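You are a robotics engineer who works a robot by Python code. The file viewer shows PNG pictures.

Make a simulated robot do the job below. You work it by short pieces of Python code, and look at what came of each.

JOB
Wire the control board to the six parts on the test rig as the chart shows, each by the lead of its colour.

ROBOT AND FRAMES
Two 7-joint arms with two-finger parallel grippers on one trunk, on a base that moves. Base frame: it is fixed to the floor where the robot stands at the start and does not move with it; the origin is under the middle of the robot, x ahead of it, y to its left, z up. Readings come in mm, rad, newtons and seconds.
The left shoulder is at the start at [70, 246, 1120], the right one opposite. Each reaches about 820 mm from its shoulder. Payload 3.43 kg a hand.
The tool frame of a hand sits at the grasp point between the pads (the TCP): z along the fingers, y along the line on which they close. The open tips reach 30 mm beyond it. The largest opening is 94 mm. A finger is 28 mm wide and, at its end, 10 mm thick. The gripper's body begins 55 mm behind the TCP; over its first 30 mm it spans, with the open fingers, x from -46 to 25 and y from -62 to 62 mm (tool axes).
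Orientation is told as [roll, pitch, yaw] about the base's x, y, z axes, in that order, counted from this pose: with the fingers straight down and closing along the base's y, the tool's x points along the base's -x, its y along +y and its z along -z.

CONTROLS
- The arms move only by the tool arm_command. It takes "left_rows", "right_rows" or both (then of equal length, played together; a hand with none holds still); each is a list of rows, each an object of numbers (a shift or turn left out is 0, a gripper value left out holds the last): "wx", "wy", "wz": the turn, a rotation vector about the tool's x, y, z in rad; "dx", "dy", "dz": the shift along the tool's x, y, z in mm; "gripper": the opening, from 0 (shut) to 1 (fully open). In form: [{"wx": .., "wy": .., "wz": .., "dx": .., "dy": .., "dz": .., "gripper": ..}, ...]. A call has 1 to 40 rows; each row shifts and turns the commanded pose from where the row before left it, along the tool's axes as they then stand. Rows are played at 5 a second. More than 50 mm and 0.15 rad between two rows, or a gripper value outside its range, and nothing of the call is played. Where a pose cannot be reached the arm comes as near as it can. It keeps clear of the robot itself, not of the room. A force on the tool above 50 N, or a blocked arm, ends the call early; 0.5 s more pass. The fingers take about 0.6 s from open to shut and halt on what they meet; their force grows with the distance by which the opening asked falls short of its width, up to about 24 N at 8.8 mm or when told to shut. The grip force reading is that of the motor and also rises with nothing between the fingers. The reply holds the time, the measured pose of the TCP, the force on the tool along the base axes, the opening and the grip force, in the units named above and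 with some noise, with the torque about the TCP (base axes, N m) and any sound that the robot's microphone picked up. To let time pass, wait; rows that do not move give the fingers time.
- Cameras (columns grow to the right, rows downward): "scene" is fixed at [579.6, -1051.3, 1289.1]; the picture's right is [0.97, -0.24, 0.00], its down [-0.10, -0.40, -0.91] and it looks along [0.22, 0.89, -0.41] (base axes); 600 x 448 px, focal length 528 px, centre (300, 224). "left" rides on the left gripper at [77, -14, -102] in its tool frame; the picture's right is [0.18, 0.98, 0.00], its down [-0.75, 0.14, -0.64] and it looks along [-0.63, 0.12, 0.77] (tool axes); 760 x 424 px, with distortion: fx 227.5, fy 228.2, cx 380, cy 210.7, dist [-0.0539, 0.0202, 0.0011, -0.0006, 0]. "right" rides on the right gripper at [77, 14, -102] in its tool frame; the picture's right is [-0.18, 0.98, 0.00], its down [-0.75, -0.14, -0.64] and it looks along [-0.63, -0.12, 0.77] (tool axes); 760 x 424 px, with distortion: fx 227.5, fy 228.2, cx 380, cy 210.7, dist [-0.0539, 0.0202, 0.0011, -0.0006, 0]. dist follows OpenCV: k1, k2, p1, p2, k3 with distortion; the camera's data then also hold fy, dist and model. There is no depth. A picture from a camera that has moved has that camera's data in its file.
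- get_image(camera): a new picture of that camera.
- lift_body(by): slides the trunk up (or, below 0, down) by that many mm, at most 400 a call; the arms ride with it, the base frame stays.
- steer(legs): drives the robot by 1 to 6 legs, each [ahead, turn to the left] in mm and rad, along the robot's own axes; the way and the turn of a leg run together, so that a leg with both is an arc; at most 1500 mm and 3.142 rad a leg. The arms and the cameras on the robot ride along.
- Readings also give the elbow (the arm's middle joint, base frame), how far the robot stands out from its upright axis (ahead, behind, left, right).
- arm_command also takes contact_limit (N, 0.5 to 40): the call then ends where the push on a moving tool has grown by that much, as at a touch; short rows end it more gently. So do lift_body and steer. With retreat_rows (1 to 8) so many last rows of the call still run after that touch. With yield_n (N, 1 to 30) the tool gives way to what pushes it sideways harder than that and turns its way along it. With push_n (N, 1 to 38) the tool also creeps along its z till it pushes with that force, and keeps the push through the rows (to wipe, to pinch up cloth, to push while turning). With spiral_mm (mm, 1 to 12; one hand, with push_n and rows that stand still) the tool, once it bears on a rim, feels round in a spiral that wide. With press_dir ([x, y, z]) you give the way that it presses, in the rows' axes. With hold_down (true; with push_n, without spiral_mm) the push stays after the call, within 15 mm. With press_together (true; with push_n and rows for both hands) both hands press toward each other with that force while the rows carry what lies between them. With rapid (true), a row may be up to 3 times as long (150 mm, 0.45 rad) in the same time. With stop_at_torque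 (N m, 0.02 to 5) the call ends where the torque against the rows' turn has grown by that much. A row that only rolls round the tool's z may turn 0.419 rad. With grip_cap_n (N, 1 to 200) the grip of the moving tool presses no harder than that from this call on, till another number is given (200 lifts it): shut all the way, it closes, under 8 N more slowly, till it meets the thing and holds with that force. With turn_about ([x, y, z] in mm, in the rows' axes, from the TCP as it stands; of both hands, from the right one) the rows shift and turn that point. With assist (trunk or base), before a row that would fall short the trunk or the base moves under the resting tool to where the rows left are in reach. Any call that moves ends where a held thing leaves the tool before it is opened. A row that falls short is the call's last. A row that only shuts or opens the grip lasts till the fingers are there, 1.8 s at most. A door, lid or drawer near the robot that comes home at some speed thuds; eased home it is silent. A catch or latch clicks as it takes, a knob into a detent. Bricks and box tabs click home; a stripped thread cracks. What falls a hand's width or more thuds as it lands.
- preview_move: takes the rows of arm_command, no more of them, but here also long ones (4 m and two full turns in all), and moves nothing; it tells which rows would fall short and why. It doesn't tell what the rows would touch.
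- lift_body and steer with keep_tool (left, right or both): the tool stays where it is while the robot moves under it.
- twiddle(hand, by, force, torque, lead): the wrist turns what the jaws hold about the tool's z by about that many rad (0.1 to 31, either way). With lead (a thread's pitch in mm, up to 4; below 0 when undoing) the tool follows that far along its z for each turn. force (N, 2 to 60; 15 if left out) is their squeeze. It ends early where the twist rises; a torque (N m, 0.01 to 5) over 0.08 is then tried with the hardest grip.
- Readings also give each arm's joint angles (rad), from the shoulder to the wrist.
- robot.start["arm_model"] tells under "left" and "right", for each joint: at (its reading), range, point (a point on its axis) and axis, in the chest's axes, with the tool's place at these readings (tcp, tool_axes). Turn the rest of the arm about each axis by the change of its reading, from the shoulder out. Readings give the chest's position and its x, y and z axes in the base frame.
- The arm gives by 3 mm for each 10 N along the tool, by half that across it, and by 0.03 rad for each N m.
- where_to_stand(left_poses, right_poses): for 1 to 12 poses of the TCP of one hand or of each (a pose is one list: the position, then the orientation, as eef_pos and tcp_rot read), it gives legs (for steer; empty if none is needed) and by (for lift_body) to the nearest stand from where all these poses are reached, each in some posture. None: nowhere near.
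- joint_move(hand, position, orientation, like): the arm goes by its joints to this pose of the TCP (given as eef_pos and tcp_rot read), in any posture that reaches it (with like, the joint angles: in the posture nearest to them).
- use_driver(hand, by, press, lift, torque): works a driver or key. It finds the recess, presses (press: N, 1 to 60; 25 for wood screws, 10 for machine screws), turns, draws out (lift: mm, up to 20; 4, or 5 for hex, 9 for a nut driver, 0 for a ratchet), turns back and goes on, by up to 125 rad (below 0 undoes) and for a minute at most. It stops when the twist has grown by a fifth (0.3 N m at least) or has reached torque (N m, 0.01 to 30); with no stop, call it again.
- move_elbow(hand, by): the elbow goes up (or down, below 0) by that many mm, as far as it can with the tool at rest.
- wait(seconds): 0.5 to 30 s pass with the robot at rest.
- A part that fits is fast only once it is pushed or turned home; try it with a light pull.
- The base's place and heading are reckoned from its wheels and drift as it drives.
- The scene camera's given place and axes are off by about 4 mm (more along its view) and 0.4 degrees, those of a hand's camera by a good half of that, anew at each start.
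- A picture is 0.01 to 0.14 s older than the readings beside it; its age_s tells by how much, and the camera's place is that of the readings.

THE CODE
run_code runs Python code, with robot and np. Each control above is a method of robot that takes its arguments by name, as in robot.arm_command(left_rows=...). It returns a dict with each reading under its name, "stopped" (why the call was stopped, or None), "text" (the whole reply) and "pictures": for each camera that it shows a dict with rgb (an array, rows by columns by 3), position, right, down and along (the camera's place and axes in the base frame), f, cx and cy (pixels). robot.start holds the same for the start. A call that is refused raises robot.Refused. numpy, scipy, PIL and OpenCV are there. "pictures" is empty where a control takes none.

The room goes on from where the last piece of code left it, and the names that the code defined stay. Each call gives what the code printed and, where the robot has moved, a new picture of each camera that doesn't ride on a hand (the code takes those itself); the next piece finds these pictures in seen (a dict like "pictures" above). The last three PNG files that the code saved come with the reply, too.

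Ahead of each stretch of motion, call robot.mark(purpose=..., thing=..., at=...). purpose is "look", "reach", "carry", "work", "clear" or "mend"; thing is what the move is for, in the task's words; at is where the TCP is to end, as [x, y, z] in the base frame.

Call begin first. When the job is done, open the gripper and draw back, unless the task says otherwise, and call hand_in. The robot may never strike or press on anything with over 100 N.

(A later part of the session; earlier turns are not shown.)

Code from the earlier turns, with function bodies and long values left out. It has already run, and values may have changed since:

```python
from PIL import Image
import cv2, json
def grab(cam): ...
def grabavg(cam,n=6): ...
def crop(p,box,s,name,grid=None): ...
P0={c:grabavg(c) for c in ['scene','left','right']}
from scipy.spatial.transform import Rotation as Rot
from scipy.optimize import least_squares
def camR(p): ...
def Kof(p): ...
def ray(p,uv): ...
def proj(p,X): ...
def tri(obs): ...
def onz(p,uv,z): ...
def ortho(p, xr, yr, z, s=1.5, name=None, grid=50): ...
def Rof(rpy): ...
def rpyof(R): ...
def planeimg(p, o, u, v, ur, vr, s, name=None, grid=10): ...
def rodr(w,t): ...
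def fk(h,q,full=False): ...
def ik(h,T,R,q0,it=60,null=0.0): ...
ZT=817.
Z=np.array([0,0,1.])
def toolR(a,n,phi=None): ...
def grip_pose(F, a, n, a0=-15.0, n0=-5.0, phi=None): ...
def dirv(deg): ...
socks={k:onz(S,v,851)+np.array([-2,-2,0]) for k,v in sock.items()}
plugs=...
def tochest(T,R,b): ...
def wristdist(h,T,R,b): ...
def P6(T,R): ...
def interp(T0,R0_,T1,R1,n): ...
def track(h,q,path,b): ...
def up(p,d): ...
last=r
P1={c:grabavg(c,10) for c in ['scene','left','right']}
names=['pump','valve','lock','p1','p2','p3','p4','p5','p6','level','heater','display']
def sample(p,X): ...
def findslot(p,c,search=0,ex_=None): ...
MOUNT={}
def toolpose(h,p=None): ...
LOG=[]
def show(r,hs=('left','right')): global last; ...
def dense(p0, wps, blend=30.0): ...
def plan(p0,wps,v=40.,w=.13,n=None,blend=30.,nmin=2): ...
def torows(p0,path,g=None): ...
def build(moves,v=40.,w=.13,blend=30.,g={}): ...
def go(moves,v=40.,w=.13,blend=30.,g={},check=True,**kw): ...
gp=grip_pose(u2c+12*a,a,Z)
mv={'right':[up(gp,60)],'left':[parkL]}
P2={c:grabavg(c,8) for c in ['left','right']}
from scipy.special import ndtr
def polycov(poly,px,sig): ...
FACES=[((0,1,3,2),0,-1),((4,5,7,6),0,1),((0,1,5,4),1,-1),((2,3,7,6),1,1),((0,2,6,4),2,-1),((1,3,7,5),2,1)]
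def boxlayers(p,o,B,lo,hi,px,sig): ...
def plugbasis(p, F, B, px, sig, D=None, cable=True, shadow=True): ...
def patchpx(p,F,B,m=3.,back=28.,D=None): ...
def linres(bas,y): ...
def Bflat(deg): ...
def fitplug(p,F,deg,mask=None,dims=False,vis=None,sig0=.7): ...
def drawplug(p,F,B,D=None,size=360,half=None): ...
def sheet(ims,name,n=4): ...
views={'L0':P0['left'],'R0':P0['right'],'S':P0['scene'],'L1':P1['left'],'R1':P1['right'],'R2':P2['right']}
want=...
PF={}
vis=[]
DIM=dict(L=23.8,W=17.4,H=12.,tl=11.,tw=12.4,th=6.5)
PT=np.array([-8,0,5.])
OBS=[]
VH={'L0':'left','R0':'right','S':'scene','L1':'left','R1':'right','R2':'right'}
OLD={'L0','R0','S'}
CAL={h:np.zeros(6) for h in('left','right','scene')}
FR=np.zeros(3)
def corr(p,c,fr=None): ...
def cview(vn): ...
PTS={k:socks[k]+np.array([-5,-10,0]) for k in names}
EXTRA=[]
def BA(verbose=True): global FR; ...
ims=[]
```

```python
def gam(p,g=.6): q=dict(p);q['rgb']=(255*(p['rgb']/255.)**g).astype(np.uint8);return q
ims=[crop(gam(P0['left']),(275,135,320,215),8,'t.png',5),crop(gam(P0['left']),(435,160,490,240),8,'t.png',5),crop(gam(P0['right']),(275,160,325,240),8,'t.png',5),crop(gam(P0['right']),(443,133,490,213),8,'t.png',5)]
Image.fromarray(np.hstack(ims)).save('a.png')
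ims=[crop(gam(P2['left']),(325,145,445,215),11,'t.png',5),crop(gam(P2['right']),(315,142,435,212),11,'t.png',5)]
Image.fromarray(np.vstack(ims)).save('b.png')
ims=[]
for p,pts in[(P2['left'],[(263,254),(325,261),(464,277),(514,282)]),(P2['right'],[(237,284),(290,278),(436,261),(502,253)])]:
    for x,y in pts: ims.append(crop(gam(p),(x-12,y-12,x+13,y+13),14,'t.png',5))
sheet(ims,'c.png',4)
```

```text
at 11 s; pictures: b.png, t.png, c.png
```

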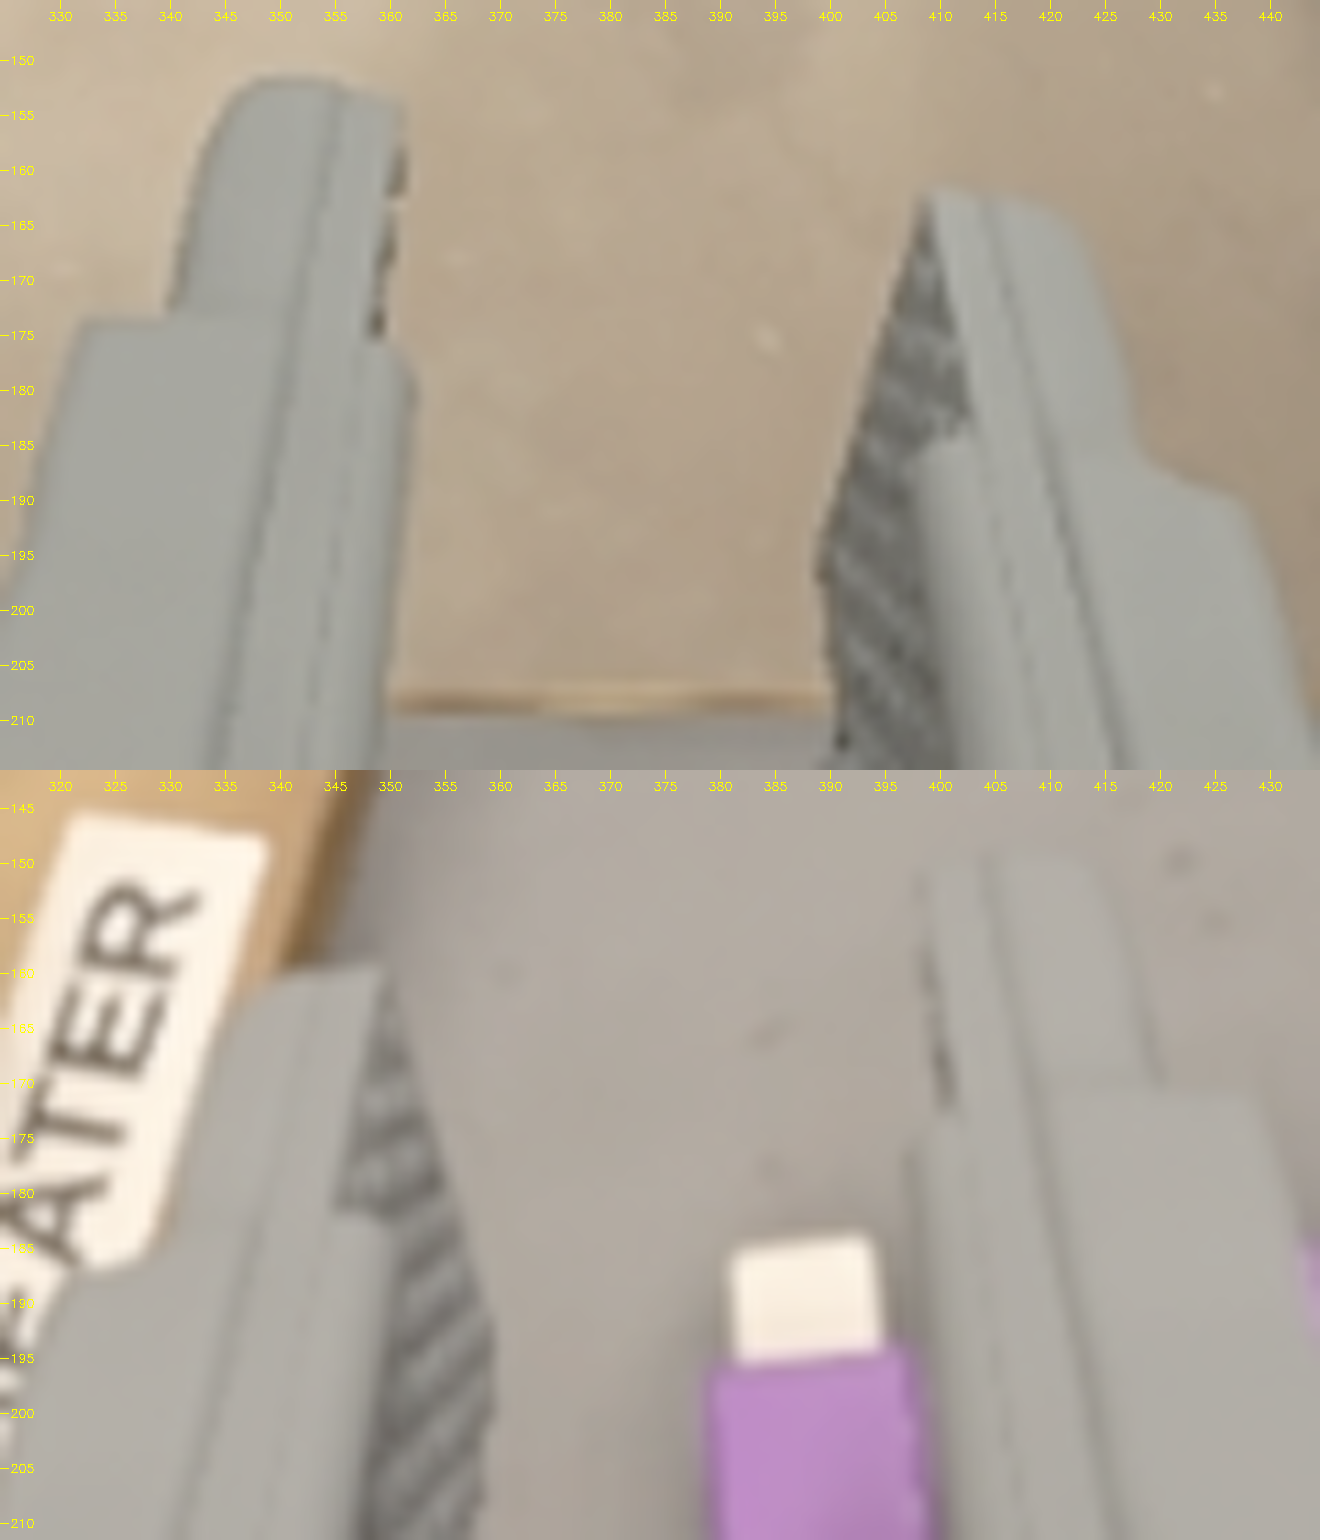

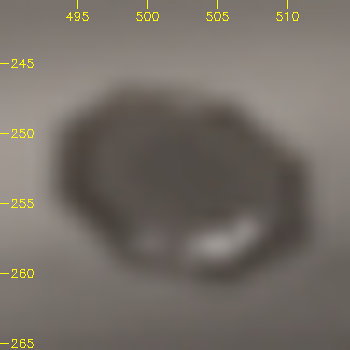

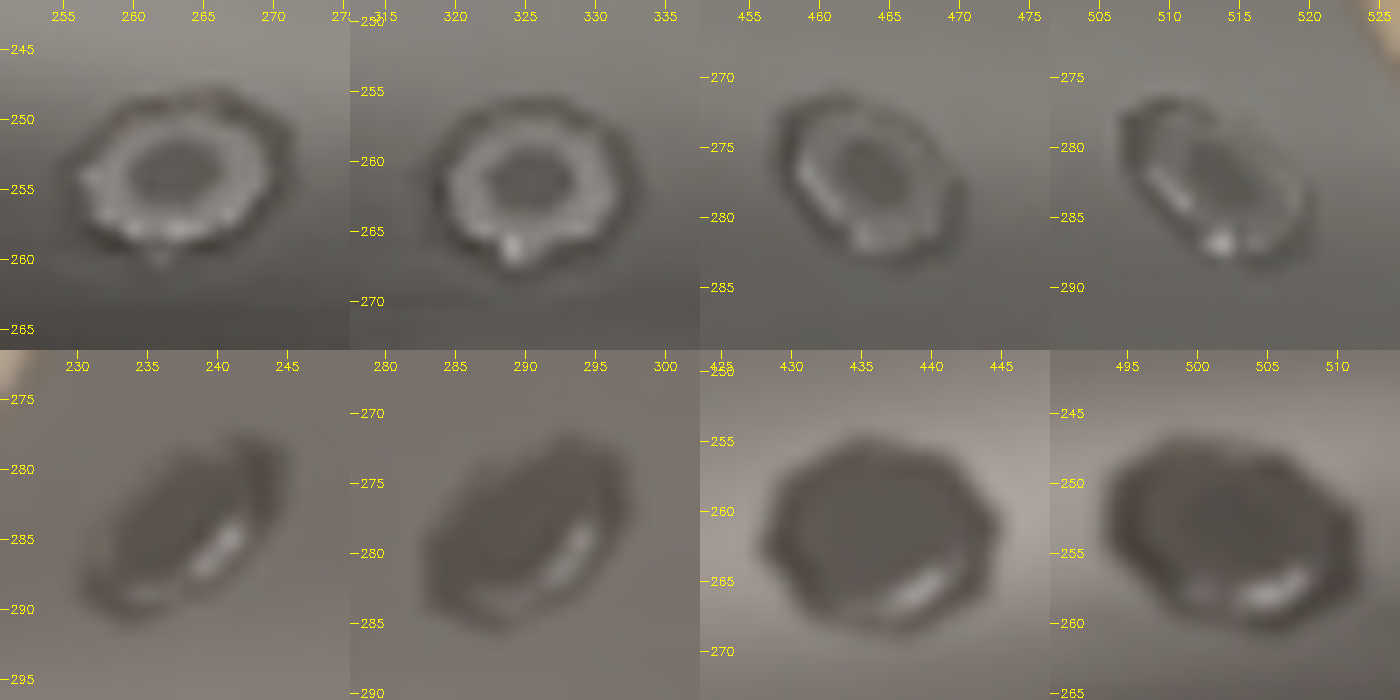

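View /workdir/runs/start0/a.png

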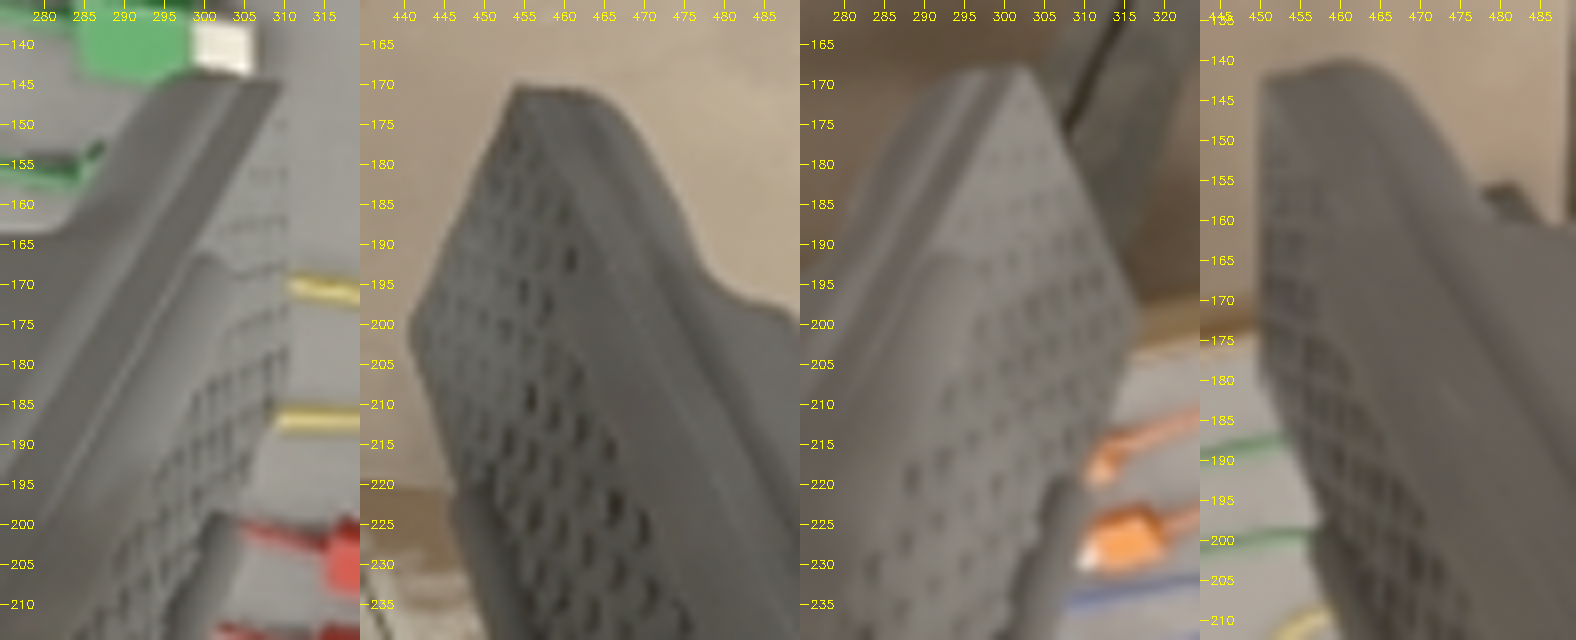

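```python
GO=[('left',94,-1,1,(309.8,145.0)),('left',94,-1,-1,(310.7,181.5)),('left',94,1,1,(453.8,170.2)),('left',94,1,-1,(440.4,200.5)),
('right',94,-1,1,(302.5,167.7)),('right',94,-1,-1,(317.0,198.5)),('right',94,1,1,(449.8,142.2)),('right',94,1,-1,(449.8,179.0)),
('left',30.1,-1,1,(361.3,153.8)),('left',30.1,1,1,(408.6,161.5)),('left',30.1,1,-1,(398.4,195.5)),('right',30.1,-1,1,(349.8,159.0)),('right',30.1,-1,-1,(359.7,193.5)),('right',30.1,1,1,(398.4,150.0))]
SC={'left':[(263.0,254.0),(325.3,261.6),(463.8,277.3),(513.6,282.4)],'right':[(237.4,284.2),(290.0,278.5),(436.3,261.5),(502.4,253.4)]}
def toolcam(h,c):
    p=dict(P2[h]);R=MOUNT[h][1];p.update(position=MOUNT[h][0],right=R[:,0],down=R[:,1],along=R[:,2]);return corr(p,c)
G=np.array([13,.3,30,0,25,40,20,-62.])
def gres(C,g):
    res=[];tc={h:toolcam(h,C[h]) for h in SC}
    for h,gap,sy,sx,uv in GO: res.append((proj(tc[h],[g[3]+sx*g[0],sy*(gap/2+g[1]),g[2]])[0]-uv)/np.array([.4,.5 if sx>0 else 1.2]))
    for h in SC: res.append(((proj(tc[h],[[g[4],y,g[7]] for y in(-g[5],-g[6],g[6],g[5])])-SC[h])/.4).ravel())
    res.append([(g[2]-30)/.5,g[3]/.3,(g[4]-25)/1.,(g[1]-.3)/.5]);return np.concatenate(res)
def BA(verbose=True):
    global FR,G
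    ks=sorted({o[1] for o in OBS});cams=['left','right','scene']
    x0=np.r_[np.concatenate([CAL[c] for c in cams]),FR,np.concatenate([PTS[k] for k in ks]),G]
    byv={}
    for o in OBS: byv.setdefault(o[0],[]).append(o)
    def un(x): return {c:x[6*i:6*i+6] for i,c in enumerate(cams)},x[18:21],{k:x[21+3*i:24+3*i] for i,k in enumerate(ks)}
    def f(x,det=False):
        C,fr,P=un(x);res=[];dd={}
        for vn,os_ in byv.items():
            p=corr(views[vn],C[VH[vn]],fr if vn in OLD else None)
            e=proj(p,[P[o[1]] for o in os_])-np.array([o[2] for o in os_]);dd[vn]=e
            res.append((e/np.array([o[3] for o in os_])[:,None]).ravel())
        if det:return dd
        for c in cams[:2]:res.append(C[c]/np.array([1.8,1.8,2.5,3.5,3.5,3.5]))
        res.append(C['scene']/np.array([3,3,6,6,6,6.]));res.append(fr/np.array([15,15,15.]))
        zs=np.array([P[k][2] for k in ks if k in names]);res.append((zs-zs.mean())/.15)
        zp=np.array([P[k][2] for k in ks if k in plugs]);res.append((zp-zp.mean())/.3)
        res.append(gres(C,x[-8:]))
        for e in EXTRA:res.append(np.atleast_1d(e(C,P)))
        return np.concatenate(res)
    r=least_squares(f,x0,loss='soft_l1',f_scale=1.5);C,FR,P=un(r.x);CAL.update(C);PTS.update(P);G=r.x[-8:]
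    sd=np.sqrt(np.diag(np.linalg.inv(r.jac.T@r.jac)))
    if verbose:
        for i,c in enumerate(cams):print(c,CAL[c],'+-',sd[6*i:6*i+6])
        print('frame',FR,'G',G,'grms',np.sqrt(np.mean(gres(C,G)**2)));print({vn:round(float(np.sqrt((e**2).mean())),2) for vn,e in f(r.x,True).items()})
        for i,k in enumerate(ks):
            if verbose is True or k in verbose: print(k,PTS[k],sd[21+3*i:24+3*i])
BA(['u2','u1','p4','display','pump','r2'])
print(gres(CAL,G))
print([(h,a,b*1000) for h,a,b in LOG])
```

```text
left [-0.45 -1.39 -2.77  2.08 -3.29 -0.24] +- [0.14 0.3  0.69 1.31 0.89 0.93]
right [ 0.63 -0.32  0.94  5.8   3.15  0.31] +- [0.14 0.32 0.68 1.06 0.55 0.88]
scene [-0.4   3.12 -4.6  -0.65 -3.92  0.12] +- [1.55 1.46 1.68 1.2  1.61 2.08]
frame [-2.91 -5.   -4.1 ] G [ 13.57   0.49  30.79   0.69  25.23  38.57  21.17 -62.83] grms 0.737386687121267
{'R2': 0.07, 'R1': 0.06, 'L1': 0.06, 'S': 0.04, 'L0': 0.15, 'R0': 0.51}
display [ 940.89 -546.1   850.87] [0.4  0.36 0.65]
p4 [ 917.7  -203.04  850.84] [0.52 0.31 0.68]
r2 [823.11  23.76 827.26] [0.68 0.58 0.69]
u1 [ 805.7  -471.94  827.16] [0.43 0.45 0.67]
u2 [ 835.69 -454.54  827.16] [0.33 0.34 0.67]
[ 1.35 -0.25 -0.54 -0.25  1.11 -1.   -0.33  0.63  0.39  0.39  0.36  1.59  0.68  0.24  0.08  0.66 -0.6  -0.91 -0.7   0.02  0.45 -0.65 -0.2   0.89  0.22  0.16
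 -0.64  2.06  0.02  0.08  0.02  0.2  -0.3   0.06 -0.03  0.47 -0.14 -0.76 -0.18 -0.47  0.2   0.3  -0.02  0.03  1.58  2.3   0.23  0.39]
[('right', array([ 2.36, -1.66,  1.09]), array([-2.48,  1.16,  3.06])), ('left', array([1.1 , 0.81, 0.74]), array([-0.41,  2.55, -0.9 ]))]
at 11 s; pictures: none, as the robot has not moved
```

```python
A=[]
for i in range(8):
    r=robot.wait(seconds=.5);row=[]
    for h in('left','right'):
        T,R=toolpose(h);row+=[*T,*(rpyof(R)*1000),*r[h+'_eef_pos'],*(np.array(r[h+'_tcp_rot'])*1000)]
    A.append(row)
A=np.array(A);print(A[:,:12]);print(A[:,12:]);print(A.mean(0));print(A.std(0))
```

```text
[[  790.2    189.02   999.42    -1.27   961.28 -1656.65   791.1    190.3    999.9      0.     964.   -1656.  ]
 [  790.22   189.01   999.42    -0.89   961.19 -1656.32   791.1    190.3   1000.      -1.     963.   -1656.  ]
 [  790.22   189.02   999.42    -0.93   961.3  -1656.39   791.1    190.3   1000.      -1.     963.   -1656.  ]
 [  790.22   189.02   999.42    -0.93   961.31 -1656.44   791.1    190.3   1000.      -1.     963.   -1656.  ]
 [  790.21   189.02   999.42    -1.1    961.3  -1656.57   791.1    190.3   1000.      -1.     963.   -1656.  ]
 [  790.21   189.01   999.42    -1.09   961.23 -1656.52   791.1    190.3   1000.      -1.     963.   -1656.  ]
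 [  790.22   189.02   999.42    -0.93   961.3  -1656.39   791.1    190.3   1000.      -1.     963.   -1656.  ]
 [  790.22   189.02   999.42    -0.93   961.3  -1656.39   791.1    190.3   1000.      -1.     963.   -1656.  ]]
[[ 826.56 -433.42  904.49   -2.18  959.76 1988.92  828.9  -434.7   905.7    -4.    961.   1984.  ]
 [ 826.46 -433.33  904.49   -2.14  959.87 1988.99  828.9  -434.7   905.8    -4.    961.   1984.  ]
 [ 826.46 -433.33  904.49   -2.17  959.87 1988.88  828.9  -434.7   905.8    -4.    961.   1984.  ]
 [ 826.46 -433.32  904.49   -2.22  959.77 1988.8   828.9  -434.7   905.8    -4.    961.   1984.  ]
 [ 826.46 -433.33  904.49   -2.17  959.87 1988.88  828.9  -434.7   905.8    -4.    961.   1984.  ]
 [ 826.46 -433.33  904.49   -2.17  959.87 1988.88  828.9  -434.7   905.8    -4.    961.   1984.  ]
 [ 826.46 -433.33  904.49   -2.18  959.82 1988.87  828.9  -434.7   905.8    -4.    961.   1984.  ]
 [ 826.46 -433.33  904.49   -2.17  959.87 1988.88  828.9  -434.7   905.8    -4.    961.   1984.  ]]
[  790.21   189.02   999.42    -1.01   961.28 -1656.46   791.1    190.3    999.99    -0.88   963.12 -1656.     826.47  -433.34   904.49    -2.17   959.84
  1988.89   828.9   -434.7    905.79    -4.     961.    1984.  ]
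[0.01 0.   0.   0.12 0.04 0.1  0.   0.   0.03 0.33 0.33 0.   0.03 0.03 0.   0.02 0.04 0.05 0.   0.   0.03 0.   0.   0.  ]
at 15 s; pictures: scene
```

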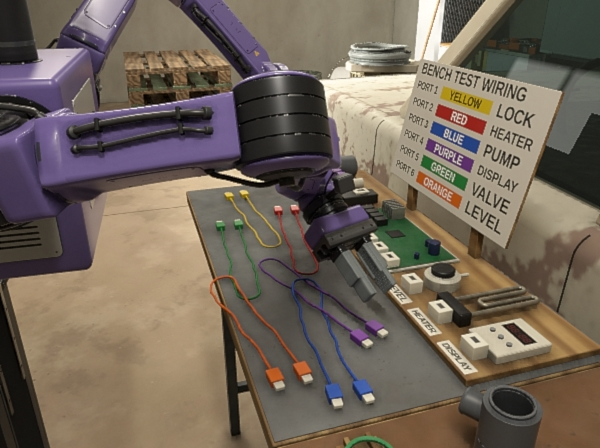

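```python
ZC=822.2;A0=-15.5
def cpic(h,n=6):
    raw=grabavg(h,n);p=corr(raw,CAL[h]);p['raw']=raw;p['tool']=toolpose(h,raw);return p
def fingermask(p,h,gap,m=1.0):
    T,R=p['tool'];M=np.ones(p['rgb'].shape[:2],np.uint8)
    bx=[((-14,s*gap/2-s*m,0),(15,s*(gap/2+11),31.5)) for s in(-1,1)]+[((-15,s*(gap/2-2.5),-55),(15.5,s*(gap/2+16),4)) for s in(-1,1)]+[((-25,-52,-80),(26,52,-55))]
    for lo,hi in bx:
        V=np.array([[x,y,z] for x in(lo[0],hi[0]) for y in(lo[1],hi[1]) for z in(lo[2],hi[2])]);uv=proj(p,T+V@R.T)
        cv2.fillConvexPoly(M,cv2.convexHull(uv.round().astype(np.int32)),0)
    return M
def aimplug(h,F,deg,gap=None,name='a.png'):
    p=cpic(h);gap=gap or last[h+'_finger_gap'];vis=[]
    f=fitplug(p,np.r_[F[:2],ZC],deg,mask=fingermask(p,h,gap),vis=vis,sig0=.8 if h=='right' else .6)
    print('plug',f['F'],'%.1f rms %.1f'%(f['deg'],f['rms']))
    big=cv2.resize(p['rgb'][30:300,200:560],(480,360),interpolation=cv2.INTER_CUBIC)
    Image.fromarray(np.hstack([vis[0],big])).save(name)
    f['p']=p;return f
def descend(h,f,gap=24.5,over=3.,lim=3.):
    a=dirv(f['deg']);gp=grip_pose(f['F'],a,Z,A0,-6.);cur=toolpose(h)
    H=cur[0][2]-gp[0][2];mid=max(22.,H-12)
    path=plan(cur,[up(gp,min(mid,30.)),up(gp,4.)],v=5.,w=.03,blend=6)
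    path+=[up(gp,d) for d in np.arange(3,-over-.1,-1.)]
    assert len(path)<=40,len(path)
    r=robot.arm_command(**{h+'_rows':torows(cur,path,gap/94)},contact_limit=lim);show(r,[h])
    T,R=toolpose(h);print('off',T-gp[0],'rows',len(path));return gp
f=aimplug('right',PF['R2','u2']['F'],-68)
gp=descend('right',f)
f2=aimplug('right',f['F'],f['deg'],name='b.png')
T,R=f2['p']['tool'];print('F in tool',R.T@(f2['F']-T),'nominal',gp[1].T@(f['F']-gp[0]))
```

```text
plug [ 838.77 -462.32  822.2 ] -67.8 rms 7.7
t 19.4 stopped: stopped in row 19 (right hand): the force on the tool changed by as much as was asked; the commanded pose now lies on the row's line, as far along as the tool got
right T [ 827.75 -432.06  847.98] F [0.6, 0.5, 1.7] M [-0.03, -0.01, 0.0] gap 25.0 grip 0.1 q [ 1.66  0.32  1.    1.7  -1.18 -2.35  0.35]
  > right joints allow a turn about the tool's z of: [2.967, -3.491]
  > stopped in row 19 (right hand): the force on the tool changed by as much as was asked; the commanded pose now lies on the row's line, as far along as the tool got
off [1.06 0.58 3.11] rows 21
plug [ 840.29 -463.13  822.2 ] -67.3 rms 7.3
F in tool [-2.02  0.1  42.23] nominal [-0.19 -0.   39.26]
at 19 s; pictures: scene, a.png, b.png
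```

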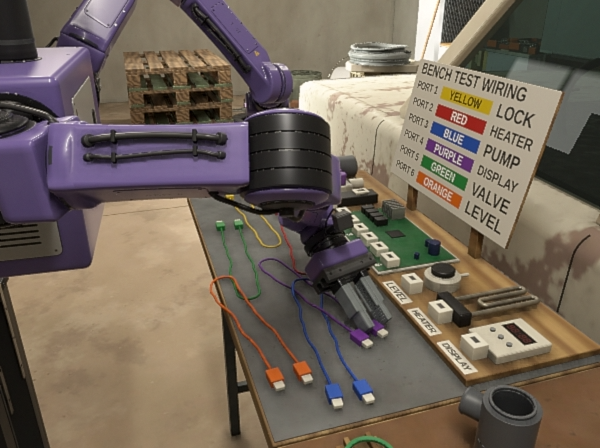

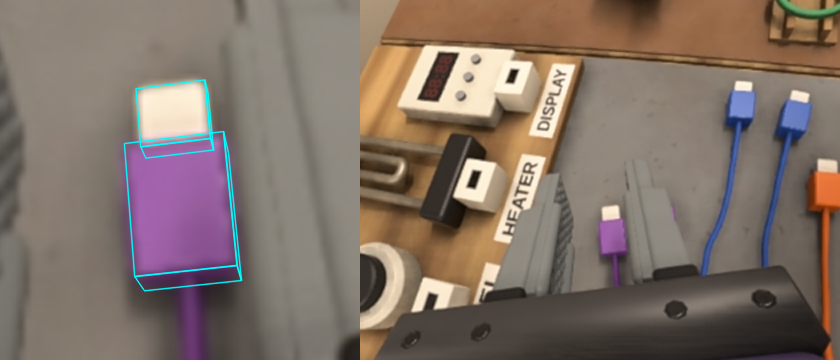

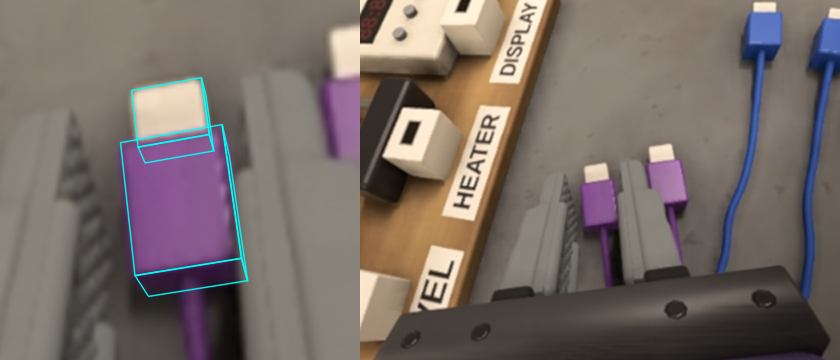

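```python
print(last['right_eef_pos'],gp[0])
PDEG={k:PF['R1',k]['deg'] if ('R1',k) in PF else PF['S',k]['deg'] for k in plugs}
def feats(p,h,sl=(),pl=(),gap=None):
    out=[]
    for k in sl:
        f=findslot(p,PTS[k],5)
        if f and 11<f['w']<16 and f['con']>80 and f['rms']<14: out.append((k,f['uv'],.2))
    for k in pl:
        F=PTS[k]-Bflat(PDEG[k])@PT
        f=fitplug(p,F,PDEG[k],mask=fingermask(p,h,gap or last[h+'_finger_gap']),sig0=.8 if h=='right' else .6);out.append((k,f['uv'],.35))
    return out
def pnp(p,ob,sp=2.,sr=3.):
    def f(x):
        q=corr(p,x);e=(proj(q,[PTS[o[0]] for o in ob])-np.array([o[1] for o in ob]))/np.array([o[2] for o in ob])[:,None]
        return np.r_[e.ravel(),x[:3]/sp,x[3:]/sr]
    r=least_squares(f,np.zeros(6),loss='soft_l1',f_scale=2);q=corr(p,r.x)
    sd=np.sqrt(np.diag(np.linalg.inv(r.jac.T@r.jac)))
    print('pnp shift',q['position']-p['position'],'rot',camR(p)@r.x[3:],'sd(cam)',sd,'rms',np.sqrt(np.mean(r.fun[:-6]**2)).round(2),[o[0] for o in ob])
    if 'tool' in p:
        dR=camR(q)@camR(p).T;T,R=p['tool'];q['tool']=(q['position']+dR@(T-p['position']),dR@R)
    return q
p=f2['p'];ob=feats(p,'right',['heater','display'],['u1','u2','b1','b2','o1','o2'])
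q=pnp(p,ob);T,R=q['tool'];print(T,'corner',T+R@np.array([-14,0,30]))
crop(p,(0,0,760,424),2,'a.png',20)
```

```text
[827.6, -433.4, 849.0] [ 826.69 -432.64  844.88]
pnp shift [-1.03  0.23 -1.41] rot [0.42 0.99 0.34] sd(cam) [0.32 0.28 0.19 1.66 1.24 0.79] rms 0.63 ['heater', 'display', 'u1', 'u2', 'b1', 'b2', 'o1', 'o2']
[ 826.6  -431.77  846.54] corner [ 832.85 -447.15  817.89]
at 19 s; pictures: a.png
```

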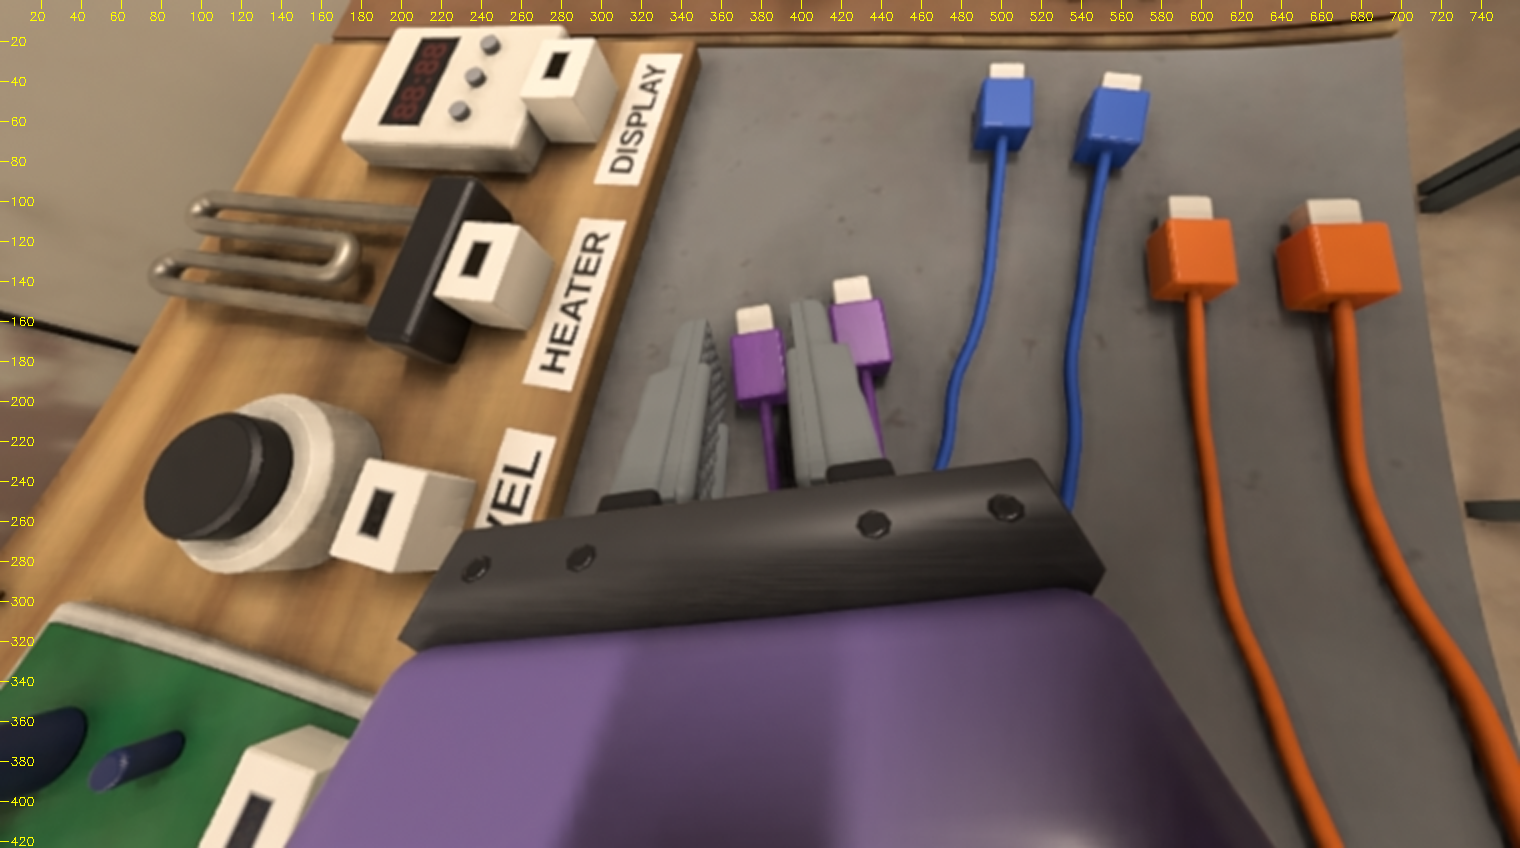

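```python
VE={}
def cview(vn):
    p=corr(views[vn],CAL[VH[vn]],FR if vn in OLD else None);return corr(p,VE.get(vn,np.zeros(6)))
def BA(verbose=True,sp=.7,sr=1.5):
    global FR,G
    ks=sorted({o[1] for o in OBS});cams=['left','right','scene'];byv={}
    for o in OBS: byv.setdefault(o[0],[]).append(o)
    vs=[v for v in byv if VH[v]!='scene'];n1=21+3*len(ks)
    x0=np.r_[np.concatenate([CAL[c] for c in cams]),FR,np.concatenate([PTS[k] for k in ks]),np.zeros(6*len(vs)),G]
    def un(x): return {c:x[6*i:6*i+6] for i,c in enumerate(cams)},x[18:21],{k:x[21+3*i:24+3*i] for i,k in enumerate(ks)},{v:x[n1+6*i:n1+6*i+6] for i,v in enumerate(vs)}
    def f(x,det=False):
        C,fr,P,E=un(x);res=[];dd={}
        for vn,os_ in byv.items():
            p=corr(views[vn],C[VH[vn]]+E.get(vn,0),fr if vn in OLD else None)
            e=proj(p,[P[o[1]] for o in os_])-np.array([o[2] for o in os_]);dd[vn]=e
            res.append((e/np.array([o[3] for o in os_])[:,None]).ravel())
        if det:return dd
        for v in vs:res.append(E[v]/np.array([sp]*3+[sr]*3))
        for c in cams[:2]:res.append(C[c]/np.array([1.8,1.8,2.5,3.5,3.5,3.5]))
        res.append(C['scene']/np.array([3,3,6,6,6,6.]));res.append(fr/np.array([15,15,15.]))
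        zs=np.array([P[k][2] for k in ks if k in names]);res.append((zs-zs.mean())/.15)
        zp=np.array([P[k][2] for k in ks if k in plugs]);res.append((zp-zp.mean())/.3)
        res.append(gres(C,x[-8:]))
        return np.concatenate(res)
    r=least_squares(f,x0,loss='soft_l1',f_scale=1.5);C,FR,P,E=un(r.x);CAL.update(C);PTS.update(P);VE.update(E);G=r.x[-8:]
    sd=np.sqrt(np.diag(np.linalg.inv(r.jac.T@r.jac)))
    if verbose:
        print('cost',r.cost)
        for i,c in enumerate(cams):print(c,CAL[c],'+-',sd[6*i:6*i+6])
        print('frame',FR,'G',G,'grms',np.sqrt(np.mean(gres(C,G)**2)));print({vn:round(float(np.sqrt((e**2).mean())),2) for vn,e in f(r.x,True).items()})
        if sp>.05:
            for v in vs: print(v,camR(views[v])@E[v][:3],camR(views[v])@E[v][3:])
        for i,k in enumerate(ks):
            if verbose is True or k in verbose: print(k,PTS[k],sd[21+3*i:24+3*i])
def addview(vn,h,p,ob):
    views[vn]=p['raw'];VH[vn]=h
    for k,uv,s in ob:OBS.append((vn,k,uv,s))
ob=feats(q,'right',['heater','display','level'],['u1','u2','b1','b2','o1','o2'])
addview('R3','right',p,ob)
BA(['u2','p4','display'],.01,.02)
BA(['u2','p4','display'])
```

```text
cost 77.00629795721811
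left [-0.47 -0.62 -2.02  2.97 -4.56 -0.19] +- [0.13 0.25 0.61 1.23 0.83 0.91]
right [0.79 0.46 1.79 6.56 3.2  0.94] +- [0.12 0.26 0.59 0.93 0.49 0.85]
scene [-0.96  2.86 -3.14 -0.45 -3.41 -0.37] +- [1.53 1.4  1.44 1.14 1.58 1.94]
frame [-2.07 -5.14 -4.3 ] G [ 13.45   0.37  30.57   0.01  24.37  38.4   21.08 -62.83] grms 0.6525425084782
{'R2': 0.91, 'R1': 0.13, 'L1': 0.06, 'S': 0.06, 'L0': 0.15, 'R0': 0.48, 'R3': 0.31}
display [ 941.13 -545.82  851.64] [0.39 0.34 0.56]
p4 [ 918.22 -203.23  851.55] [0.45 0.31 0.6 ]
u2 [ 836.22 -454.36  827.79] [0.3  0.35 0.59]
cost 14.59681343657732
left [-0.67 -0.66 -2.87  2.14 -2.39 -0.24] +- [0.2  0.45 0.74 1.92 1.32 1.2 ]
right [0.82 0.19 0.89 2.79 2.61 0.98] +- [0.18 0.43 0.73 1.53 1.16 1.2 ]
scene [-0.5   2.   -4.54 -1.19 -2.82  0.02] +- [2.1  1.52 2.48 1.14 1.9  2.21]
frame [-3.44 -4.88 -3.61] G [ 13.48   0.48  30.25   0.18  24.58  38.69  21.24 -63.25] grms 0.5329096120623164
{'R2': 0.04, 'R1': 0.05, 'L1': 0.03, 'S': 0.04, 'L0': 0.06, 'R0': 0.03, 'R3': 0.07}
R2 [ 0.68 -0.34  0.99] [-0.46 -0.99 -0.26]
R1 [-0.5   0.51 -0.44] [0.14 1.51 0.86]
L1 [ 0.13 -0.16 -0.26] [ 0.16 -0.11 -0.27]
L0 [-0.09  0.15  0.27] [-0.5  -0.16  0.2 ]
R0 [ 0.13 -0.07  0.04] [-0.07 -0.35 -0.38]
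R3 [-0.29 -0.03 -0.47] [-0.11  0.51  0.41]
display [ 941.49 -545.62  851.35] [0.75 0.68 0.99]
p4 [ 918.23 -202.94  851.35] [0.78 0.63 0.99]
u2 [ 836.17 -454.26  827.6 ] [0.62 0.56 1.03]
at 19 s; pictures: none, as the robot has not moved
```

```python
ZC=np.mean([PTS[k][2] for k in plugs])-5;print('ZC',ZC)
p=cpic('right');q=pnp(p,feats(p,'right',['heater','display','level'],['u1','u2','b1','b2','o1','o2']))
T,R=q['tool'];f=fitplug(q,np.r_[f2['F'][:2],ZC],-67.5,mask=fingermask(q,'right',25),sig0=.8)
print('F tool',R.T@(f['F']-T),'corner in plug frame',Bflat(f['deg']).T@(T+R@np.array([-14,0,30])-f['F']))
r=robot.arm_command(right_rows=[{'gripper':0.0}]);show(r,['right'])
p=cpic('right');q=pnp(p,feats(p,'right',['heater','display','level'],['u1','b1','b2','o1','o2']))
T,R=q['tool'];vis=[];f=fitplug(q,np.r_[f2['F'][:2],ZC],-67.5,mask=fingermask(q,'right',17.5,0),sig0=.8,vis=vis)
print('F tool',R.T@(f['F']-T),'corner in plug frame',Bflat(f['deg']).T@(T+R@np.array([-14,0,30])-f['F']),R.T@Bflat(f['deg']))
Image.fromarray(np.hstack([vis[0],cv2.resize(p['rgb'][120:240,320:440],(360,360),interpolation=cv2.INTER_CUBIC)])).save('a.png')
```

```text
ZC 822.5780302533286
pnp shift [-0.31 -0.03 -0.48] rot [-0.16  0.44  0.46] sd(cam) [0.25 0.2  0.11 1.15 0.96 0.56] rms 0.21 ['heater', 'display', 'level', 'u1', 'u2', 'b1', 'b2', 'o1', 'o2']
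F tool [-2.18  0.23 40.48] corner in plug frame [-15.36   0.39  -3.71]
t 20.0 stopped: None
right T [ 827.67 -432.01  847.98] F [-1.4, -0.2, 0.9] M [-0.04, 0.03, 0.03] gap 17.0 grip 24.4 q [ 1.66  0.32  1.    1.7  -1.18 -2.36  0.35]
  > right joints allow a turn about the tool's z of: [2.967, -3.491]
pnp shift [-0.37 -0.12 -0.44] rot [0.04 0.29 0.61] sd(cam) [0.28 0.21 0.11 1.18 1.04 0.59] rms 0.22 ['heater', 'display', 'level', 'u1', 'b1', 'b2', 'o1', 'o2']
F tool [-2.22 -0.1  40.48] corner in plug frame [-15.33  -0.33  -3.68] [[ 0.57  0.01  0.82]
 [ 0.01 -1.    0.  ]
 [ 0.82  0.01 -0.57]]
at 20 s; pictures: scene, a.png
```

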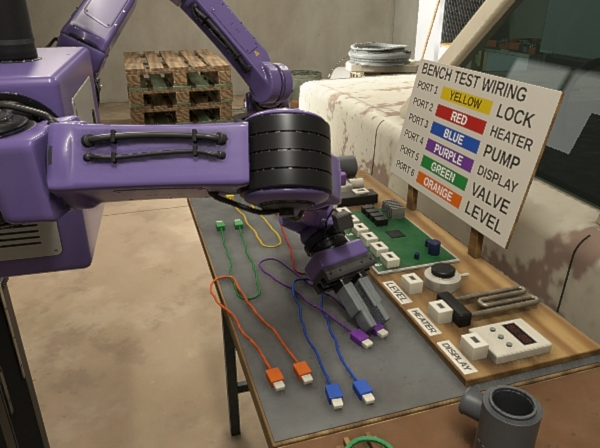

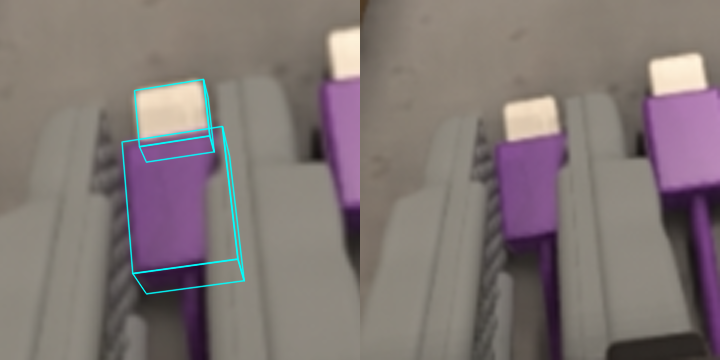

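```python
def fitdims(p,k,sig):
    B=Bflat(PDEG[k]);F=PTS[k]-B@PT;M=patchpx(p,F,B,m=3,back=28);yy,xx=np.nonzero(M);px=np.c_[xx,yy].astype(float);y=p['rgb'][yy,xx].astype(float)
    keys=['L','W','H','tl','tw','th']
    def f(x):
        d={k_:DIM[k_]+x[3+i] for i,k_ in enumerate(keys)}
        return linres(plugbasis(p,F+np.r_[x[:2],-x[5]/2],Bflat(PDEG[k]+x[2]),px,x[9],d),y)
    r=least_squares(f,np.r_[np.zeros(9),sig],loss='soft_l1',f_scale=10);x=r.x
    d={k_:round(float(DIM[k_]+x[3+i]),2) for i,k_ in enumerate(keys)};print(k,d,x[9].round(2),np.sqrt(np.mean(r.fun**2)).round(1))
    return drawplug(p,F+np.r_[x[:2],-x[5]/2],Bflat(PDEG[k]+x[2]),d,half=45 if k[0]=='o' and 'dist' in p else None)
vis=[fitdims(q,k,.8) for k in['o1','o2','b1','b2']]+[fitdims(cview('S'),k,.6) for k in['o1','o2','b1','b2']]
sheet(vis,'a.png')
```

```text
o1 {'L': 23.58, 'W': 17.39, 'H': 10.33, 'tl': 10.79, 'tw': 12.29, 'th': 5.13} 1.21 8.8
o2 {'L': 23.42, 'W': 17.51, 'H': 10.39, 'tl': 10.96, 'tw': 12.24, 'th': 5.22} 1.08 7.9
b1 {'L': 23.58, 'W': 16.85, 'H': 13.73, 'tl': 9.37, 'tw': 12.04, 'th': 10.48} 0.95 7.9
b2 {'L': 23.47, 'W': 16.75, 'H': 13.18, 'tl': 10.93, 'tw': 12.3, 'th': 7.74} 0.86 7.7
o1 {'L': 24.31, 'W': 17.5, 'H': 10.38, 'tl': 13.15, 'tw': 12.8, 'th': 6.86} 0.69 8.2
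o2 {'L': 23.72, 'W': 17.57, 'H': 8.61, 'tl': 12.08, 'tw': 12.73, 'th': 3.66} 0.58 7.5
b1 {'L': 23.86, 'W': 17.09, 'H': 10.82, 'tl': 13.19, 'tw': 12.63, 'th': 7.53} 0.63 8.2
b2 {'L': 22.9, 'W': 17.31, 'H': 9.2, 'tl': 12.27, 'tw': 12.74, 'th': 3.94} 0.58 7.2
at 20 s; pictures: a.png
```

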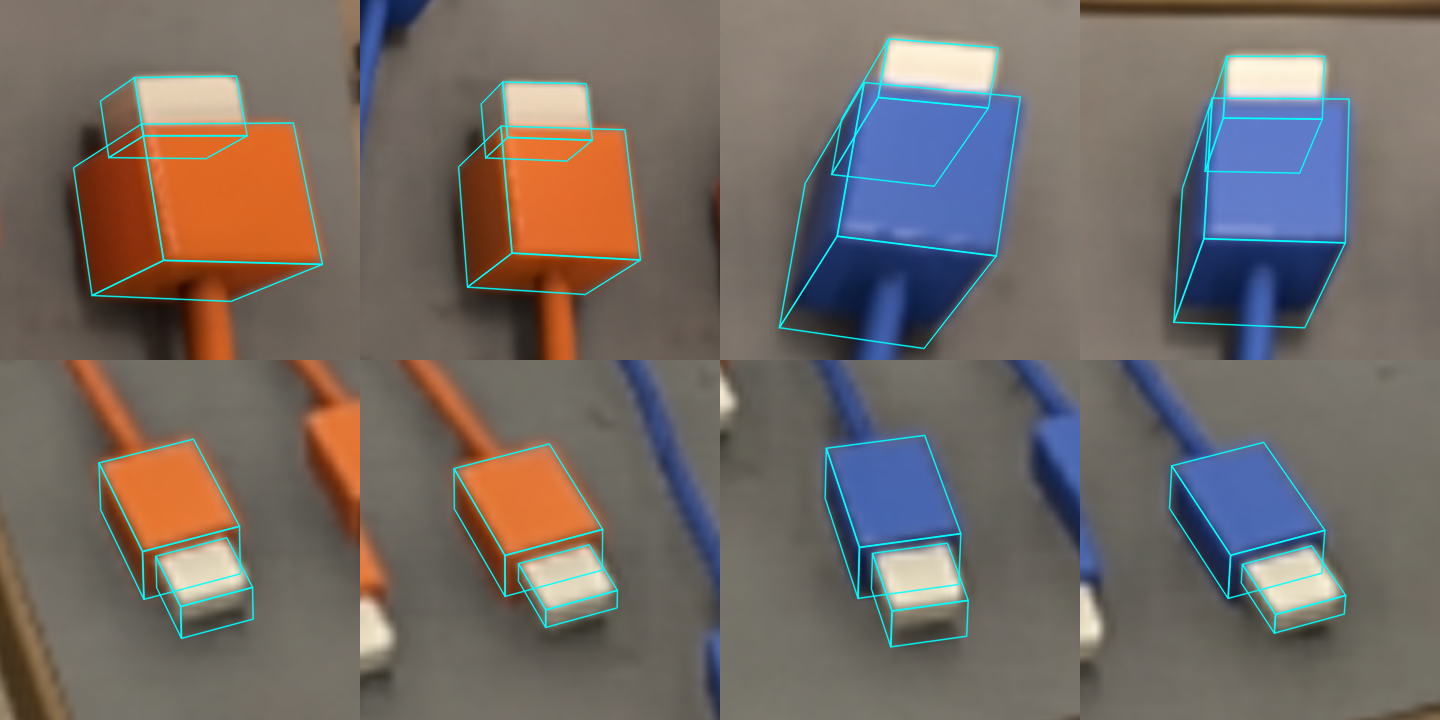

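```python
DIM=dict(L=23.7,W=17.3,H=10.8,tl=11.2,tw=12.4,th=5.8);PT=np.array([-8,0,4.4]);ZC=np.mean([PTS[k][2] for k in plugs])-4.4
SP=np.array([PTS[k] for k in names]);c=np.polyfit(SP[:,1],SP[:,0],1);RIG=-np.degrees(np.arctan(c[0]));ex=dirv(RIG);ey=dirv(RIG+90)
print('rig',RIG,SP[:,0]-np.polyval(c,SP[:,1]),np.diff(SP@ey))
p=cpic('right');q=pnp(p,feats(p,'right',['heater','display','level'],['u1','b1','b2','o1','o2']))
T,R=q['tool'];f=fitplug(q,np.r_[f2['F'][:2],ZC],-67.5,mask=fingermask(q,'right',17.5,0),sig0=.8)
BT=toolR(np.array([1.,0,0]),Z).T   # plug axes in the tool frame
HOLD={'right':(R.T@(f['F']-T),BT)};print(HOLD, R.T@Bflat(f['deg']))
BI=np.array([-Z,np.cross(-ex,-Z),-ex]).T
def inspose(h,k,d=0.):
    Ft,Bt=HOLD[h];R=BI@Bt.T;return PTS[k]+Z*d-R@Ft,R
KEY=np.array([[14,25,30],[14,-25,30],[-14,25,30],[-14,-25,30],[-46,55,-55],[-46,-55,-55],[25,55,-55],[25,-55,-55],[100,35,-100],[100,-35,-100],[77,35,-85],[77,-35,-85],[0,0,52]],float)
def lowest(h,wps,blend=30):
    for T,R in plan(toolpose(h),wps,blend=blend):
        W=T+KEY@R.T;i=W[:,2].argmin();print(T.round(),'low',i,W[i].round(),'xmax',W[:,0].max().round())
cur=toolpose('right');tg=inspose('right','p4',25)
mid=interp(*cur,*tg,10)
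wps=[(cur[0]+Z*50,mid[0][1]),(mid[4][0]*[1,1,0]+np.array([-10,0,935]),mid[5][1]),(tg[0]+np.array([-5,-10,22]),tg[1]),tg]
lowest('right',wps)
go({'right':wps},v=30,w=.12,check='only')
```

```text
rig 3.7987219679836386 [ 1.29 -0.53 -0.4  -0.29 -0.33 -0.16 -0.17 -0.06 -0.02  0.14  0.21  0.33] [-92.81 -87.03 -81.36 -43.99 -44.06 -44.1  -44.05 -44.04 -81.13 -87.1  -87.14]
pnp shift [-0.54 -0.15 -0.64] rot [ 0.35 -1.19  0.53] sd(cam) [0.28 0.21 0.11 1.18 1.05 0.59] rms 0.32 ['heater', 'display', 'level', 'u1', 'b1', 'b2', 'o1', 'o2']
{'right': (array([-1.75, -0.04, 39.83]), array([[ 0.57,  0.  ,  0.82],
       [ 0.  , -1.  ,  0.  ],
       [ 0.82,  0.  , -0.57]]))} [[ 0.57  0.01  0.82]
 [ 0.01 -1.   -0.  ]
 [ 0.82  0.01 -0.57]]
[ 828. -432.  854.] low 12 [ 843. -471.  824.] xmax 867.0
[ 828. -432.  873.] low 12 [ 842. -470.  841.] xmax 868.0
[ 828. -429.  894.] low 12 [ 842. -466.  860.] xmax 868.0
[ 830. -419.  902.] low 12 [ 843. -454.  866.] xmax 872.0
[ 833. -407.  906.] low 12 [ 845. -439.  868.] xmax 880.0
[ 835. -394.  910.] low 12 [ 847. -425.  870.] xmax 886.0
[ 838. -382.  914.] low 12 [ 849. -410.  872.] xmax 891.0
[ 840. -369.  918.] low 12 [ 852. -395.  874.] xmax 896.0
[ 843. -357.  922.] low 12 [ 855. -380.  877.] xmax 899.0
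[ 845. -345.  926.] low 12 [ 858. -364.  880.] xmax 902.0
[ 848. -332.  930.] low 12 [ 861. -349.  883.] xmax 903.0
[ 851. -320.  934.] low 12 [ 866. -334.  886.] xmax 904.0
[ 855. -306.  934.] low 12 [ 871. -318.  886.] xmax 905.0
[ 860. -292.  934.] low 12 [ 878. -301.  886.] xmax 906.0
[ 866. -278.  933.] low 12 [ 885. -284.  885.] xmax 906.0
[ 871. -264.  932.] low 12 [ 893. -268.  885.] xmax 906.0
[ 876. -250.  932.] low 12 [ 900. -252.  886.] xmax 908.0
[ 881. -236.  931.] low 12 [ 907. -236.  886.] xmax 913.0
[ 887. -221.  929.] low 12 [ 915. -220.  886.] xmax 917.0
[ 892. -208.  916.] low 12 [ 922. -206.  873.] xmax 923.0
[ 894. -205.  908.] low 12 [ 924. -203.  865.] xmax 924.0
preview: every row is in reach
at 20 s; pictures: scene
```

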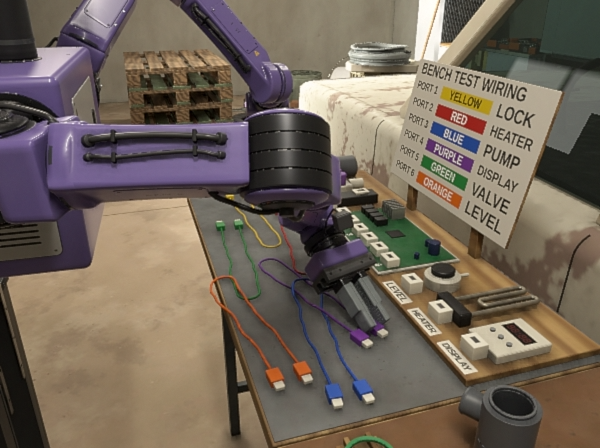

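```python
SP=np.array([PTS[k] for k in names[1:]]);c=np.polyfit(SP[:,1],SP[:,0],1);RIG=-np.degrees(np.arctan(c[0]));ex=dirv(RIG);ey=dirv(RIG+90);print(RIG)
PTS['pump']=PTS['valve']+87.07*ey
BI=np.array([-Z,np.cross(-ex,-Z),-ex]).T
tg=inspose('right','p4',25);wps[-1]=tg;wps[-2]=(tg[0]+np.array([-5,-10,22]),tg[1])
robot.mark(purpose='carry',thing='purple lead plug to port 4',at=[float(x) for x in inspose('right','p4')[0]])
r=go({'right':wps},v=30,w=.12,check=False)
p=cpic('right');crop(p,(0,0,760,424),2,'a.png',20)
s=grabavg('scene');crop(s,(200,150,460,420),5,'b.png',10)
```

```text
3.8765995107459967
22 rows
t 24.9 stopped: None
right T [ 893.97 -207.15  908.24] F [0.6, -0.6, -0.2] M [-0.01, 0.04, 0.03] gap 17.0 grip 24.6 q [ 1.69  0.2   1.28  1.56 -1.67 -1.4   1.87]
  > right joints allow a turn about the tool's z of: [1.047, -4.887]
right off target [-0.04 -2.61  0.27] [3.1  6.76 1.25] mrad
at 25 s; pictures: scene, a.png, b.png
```

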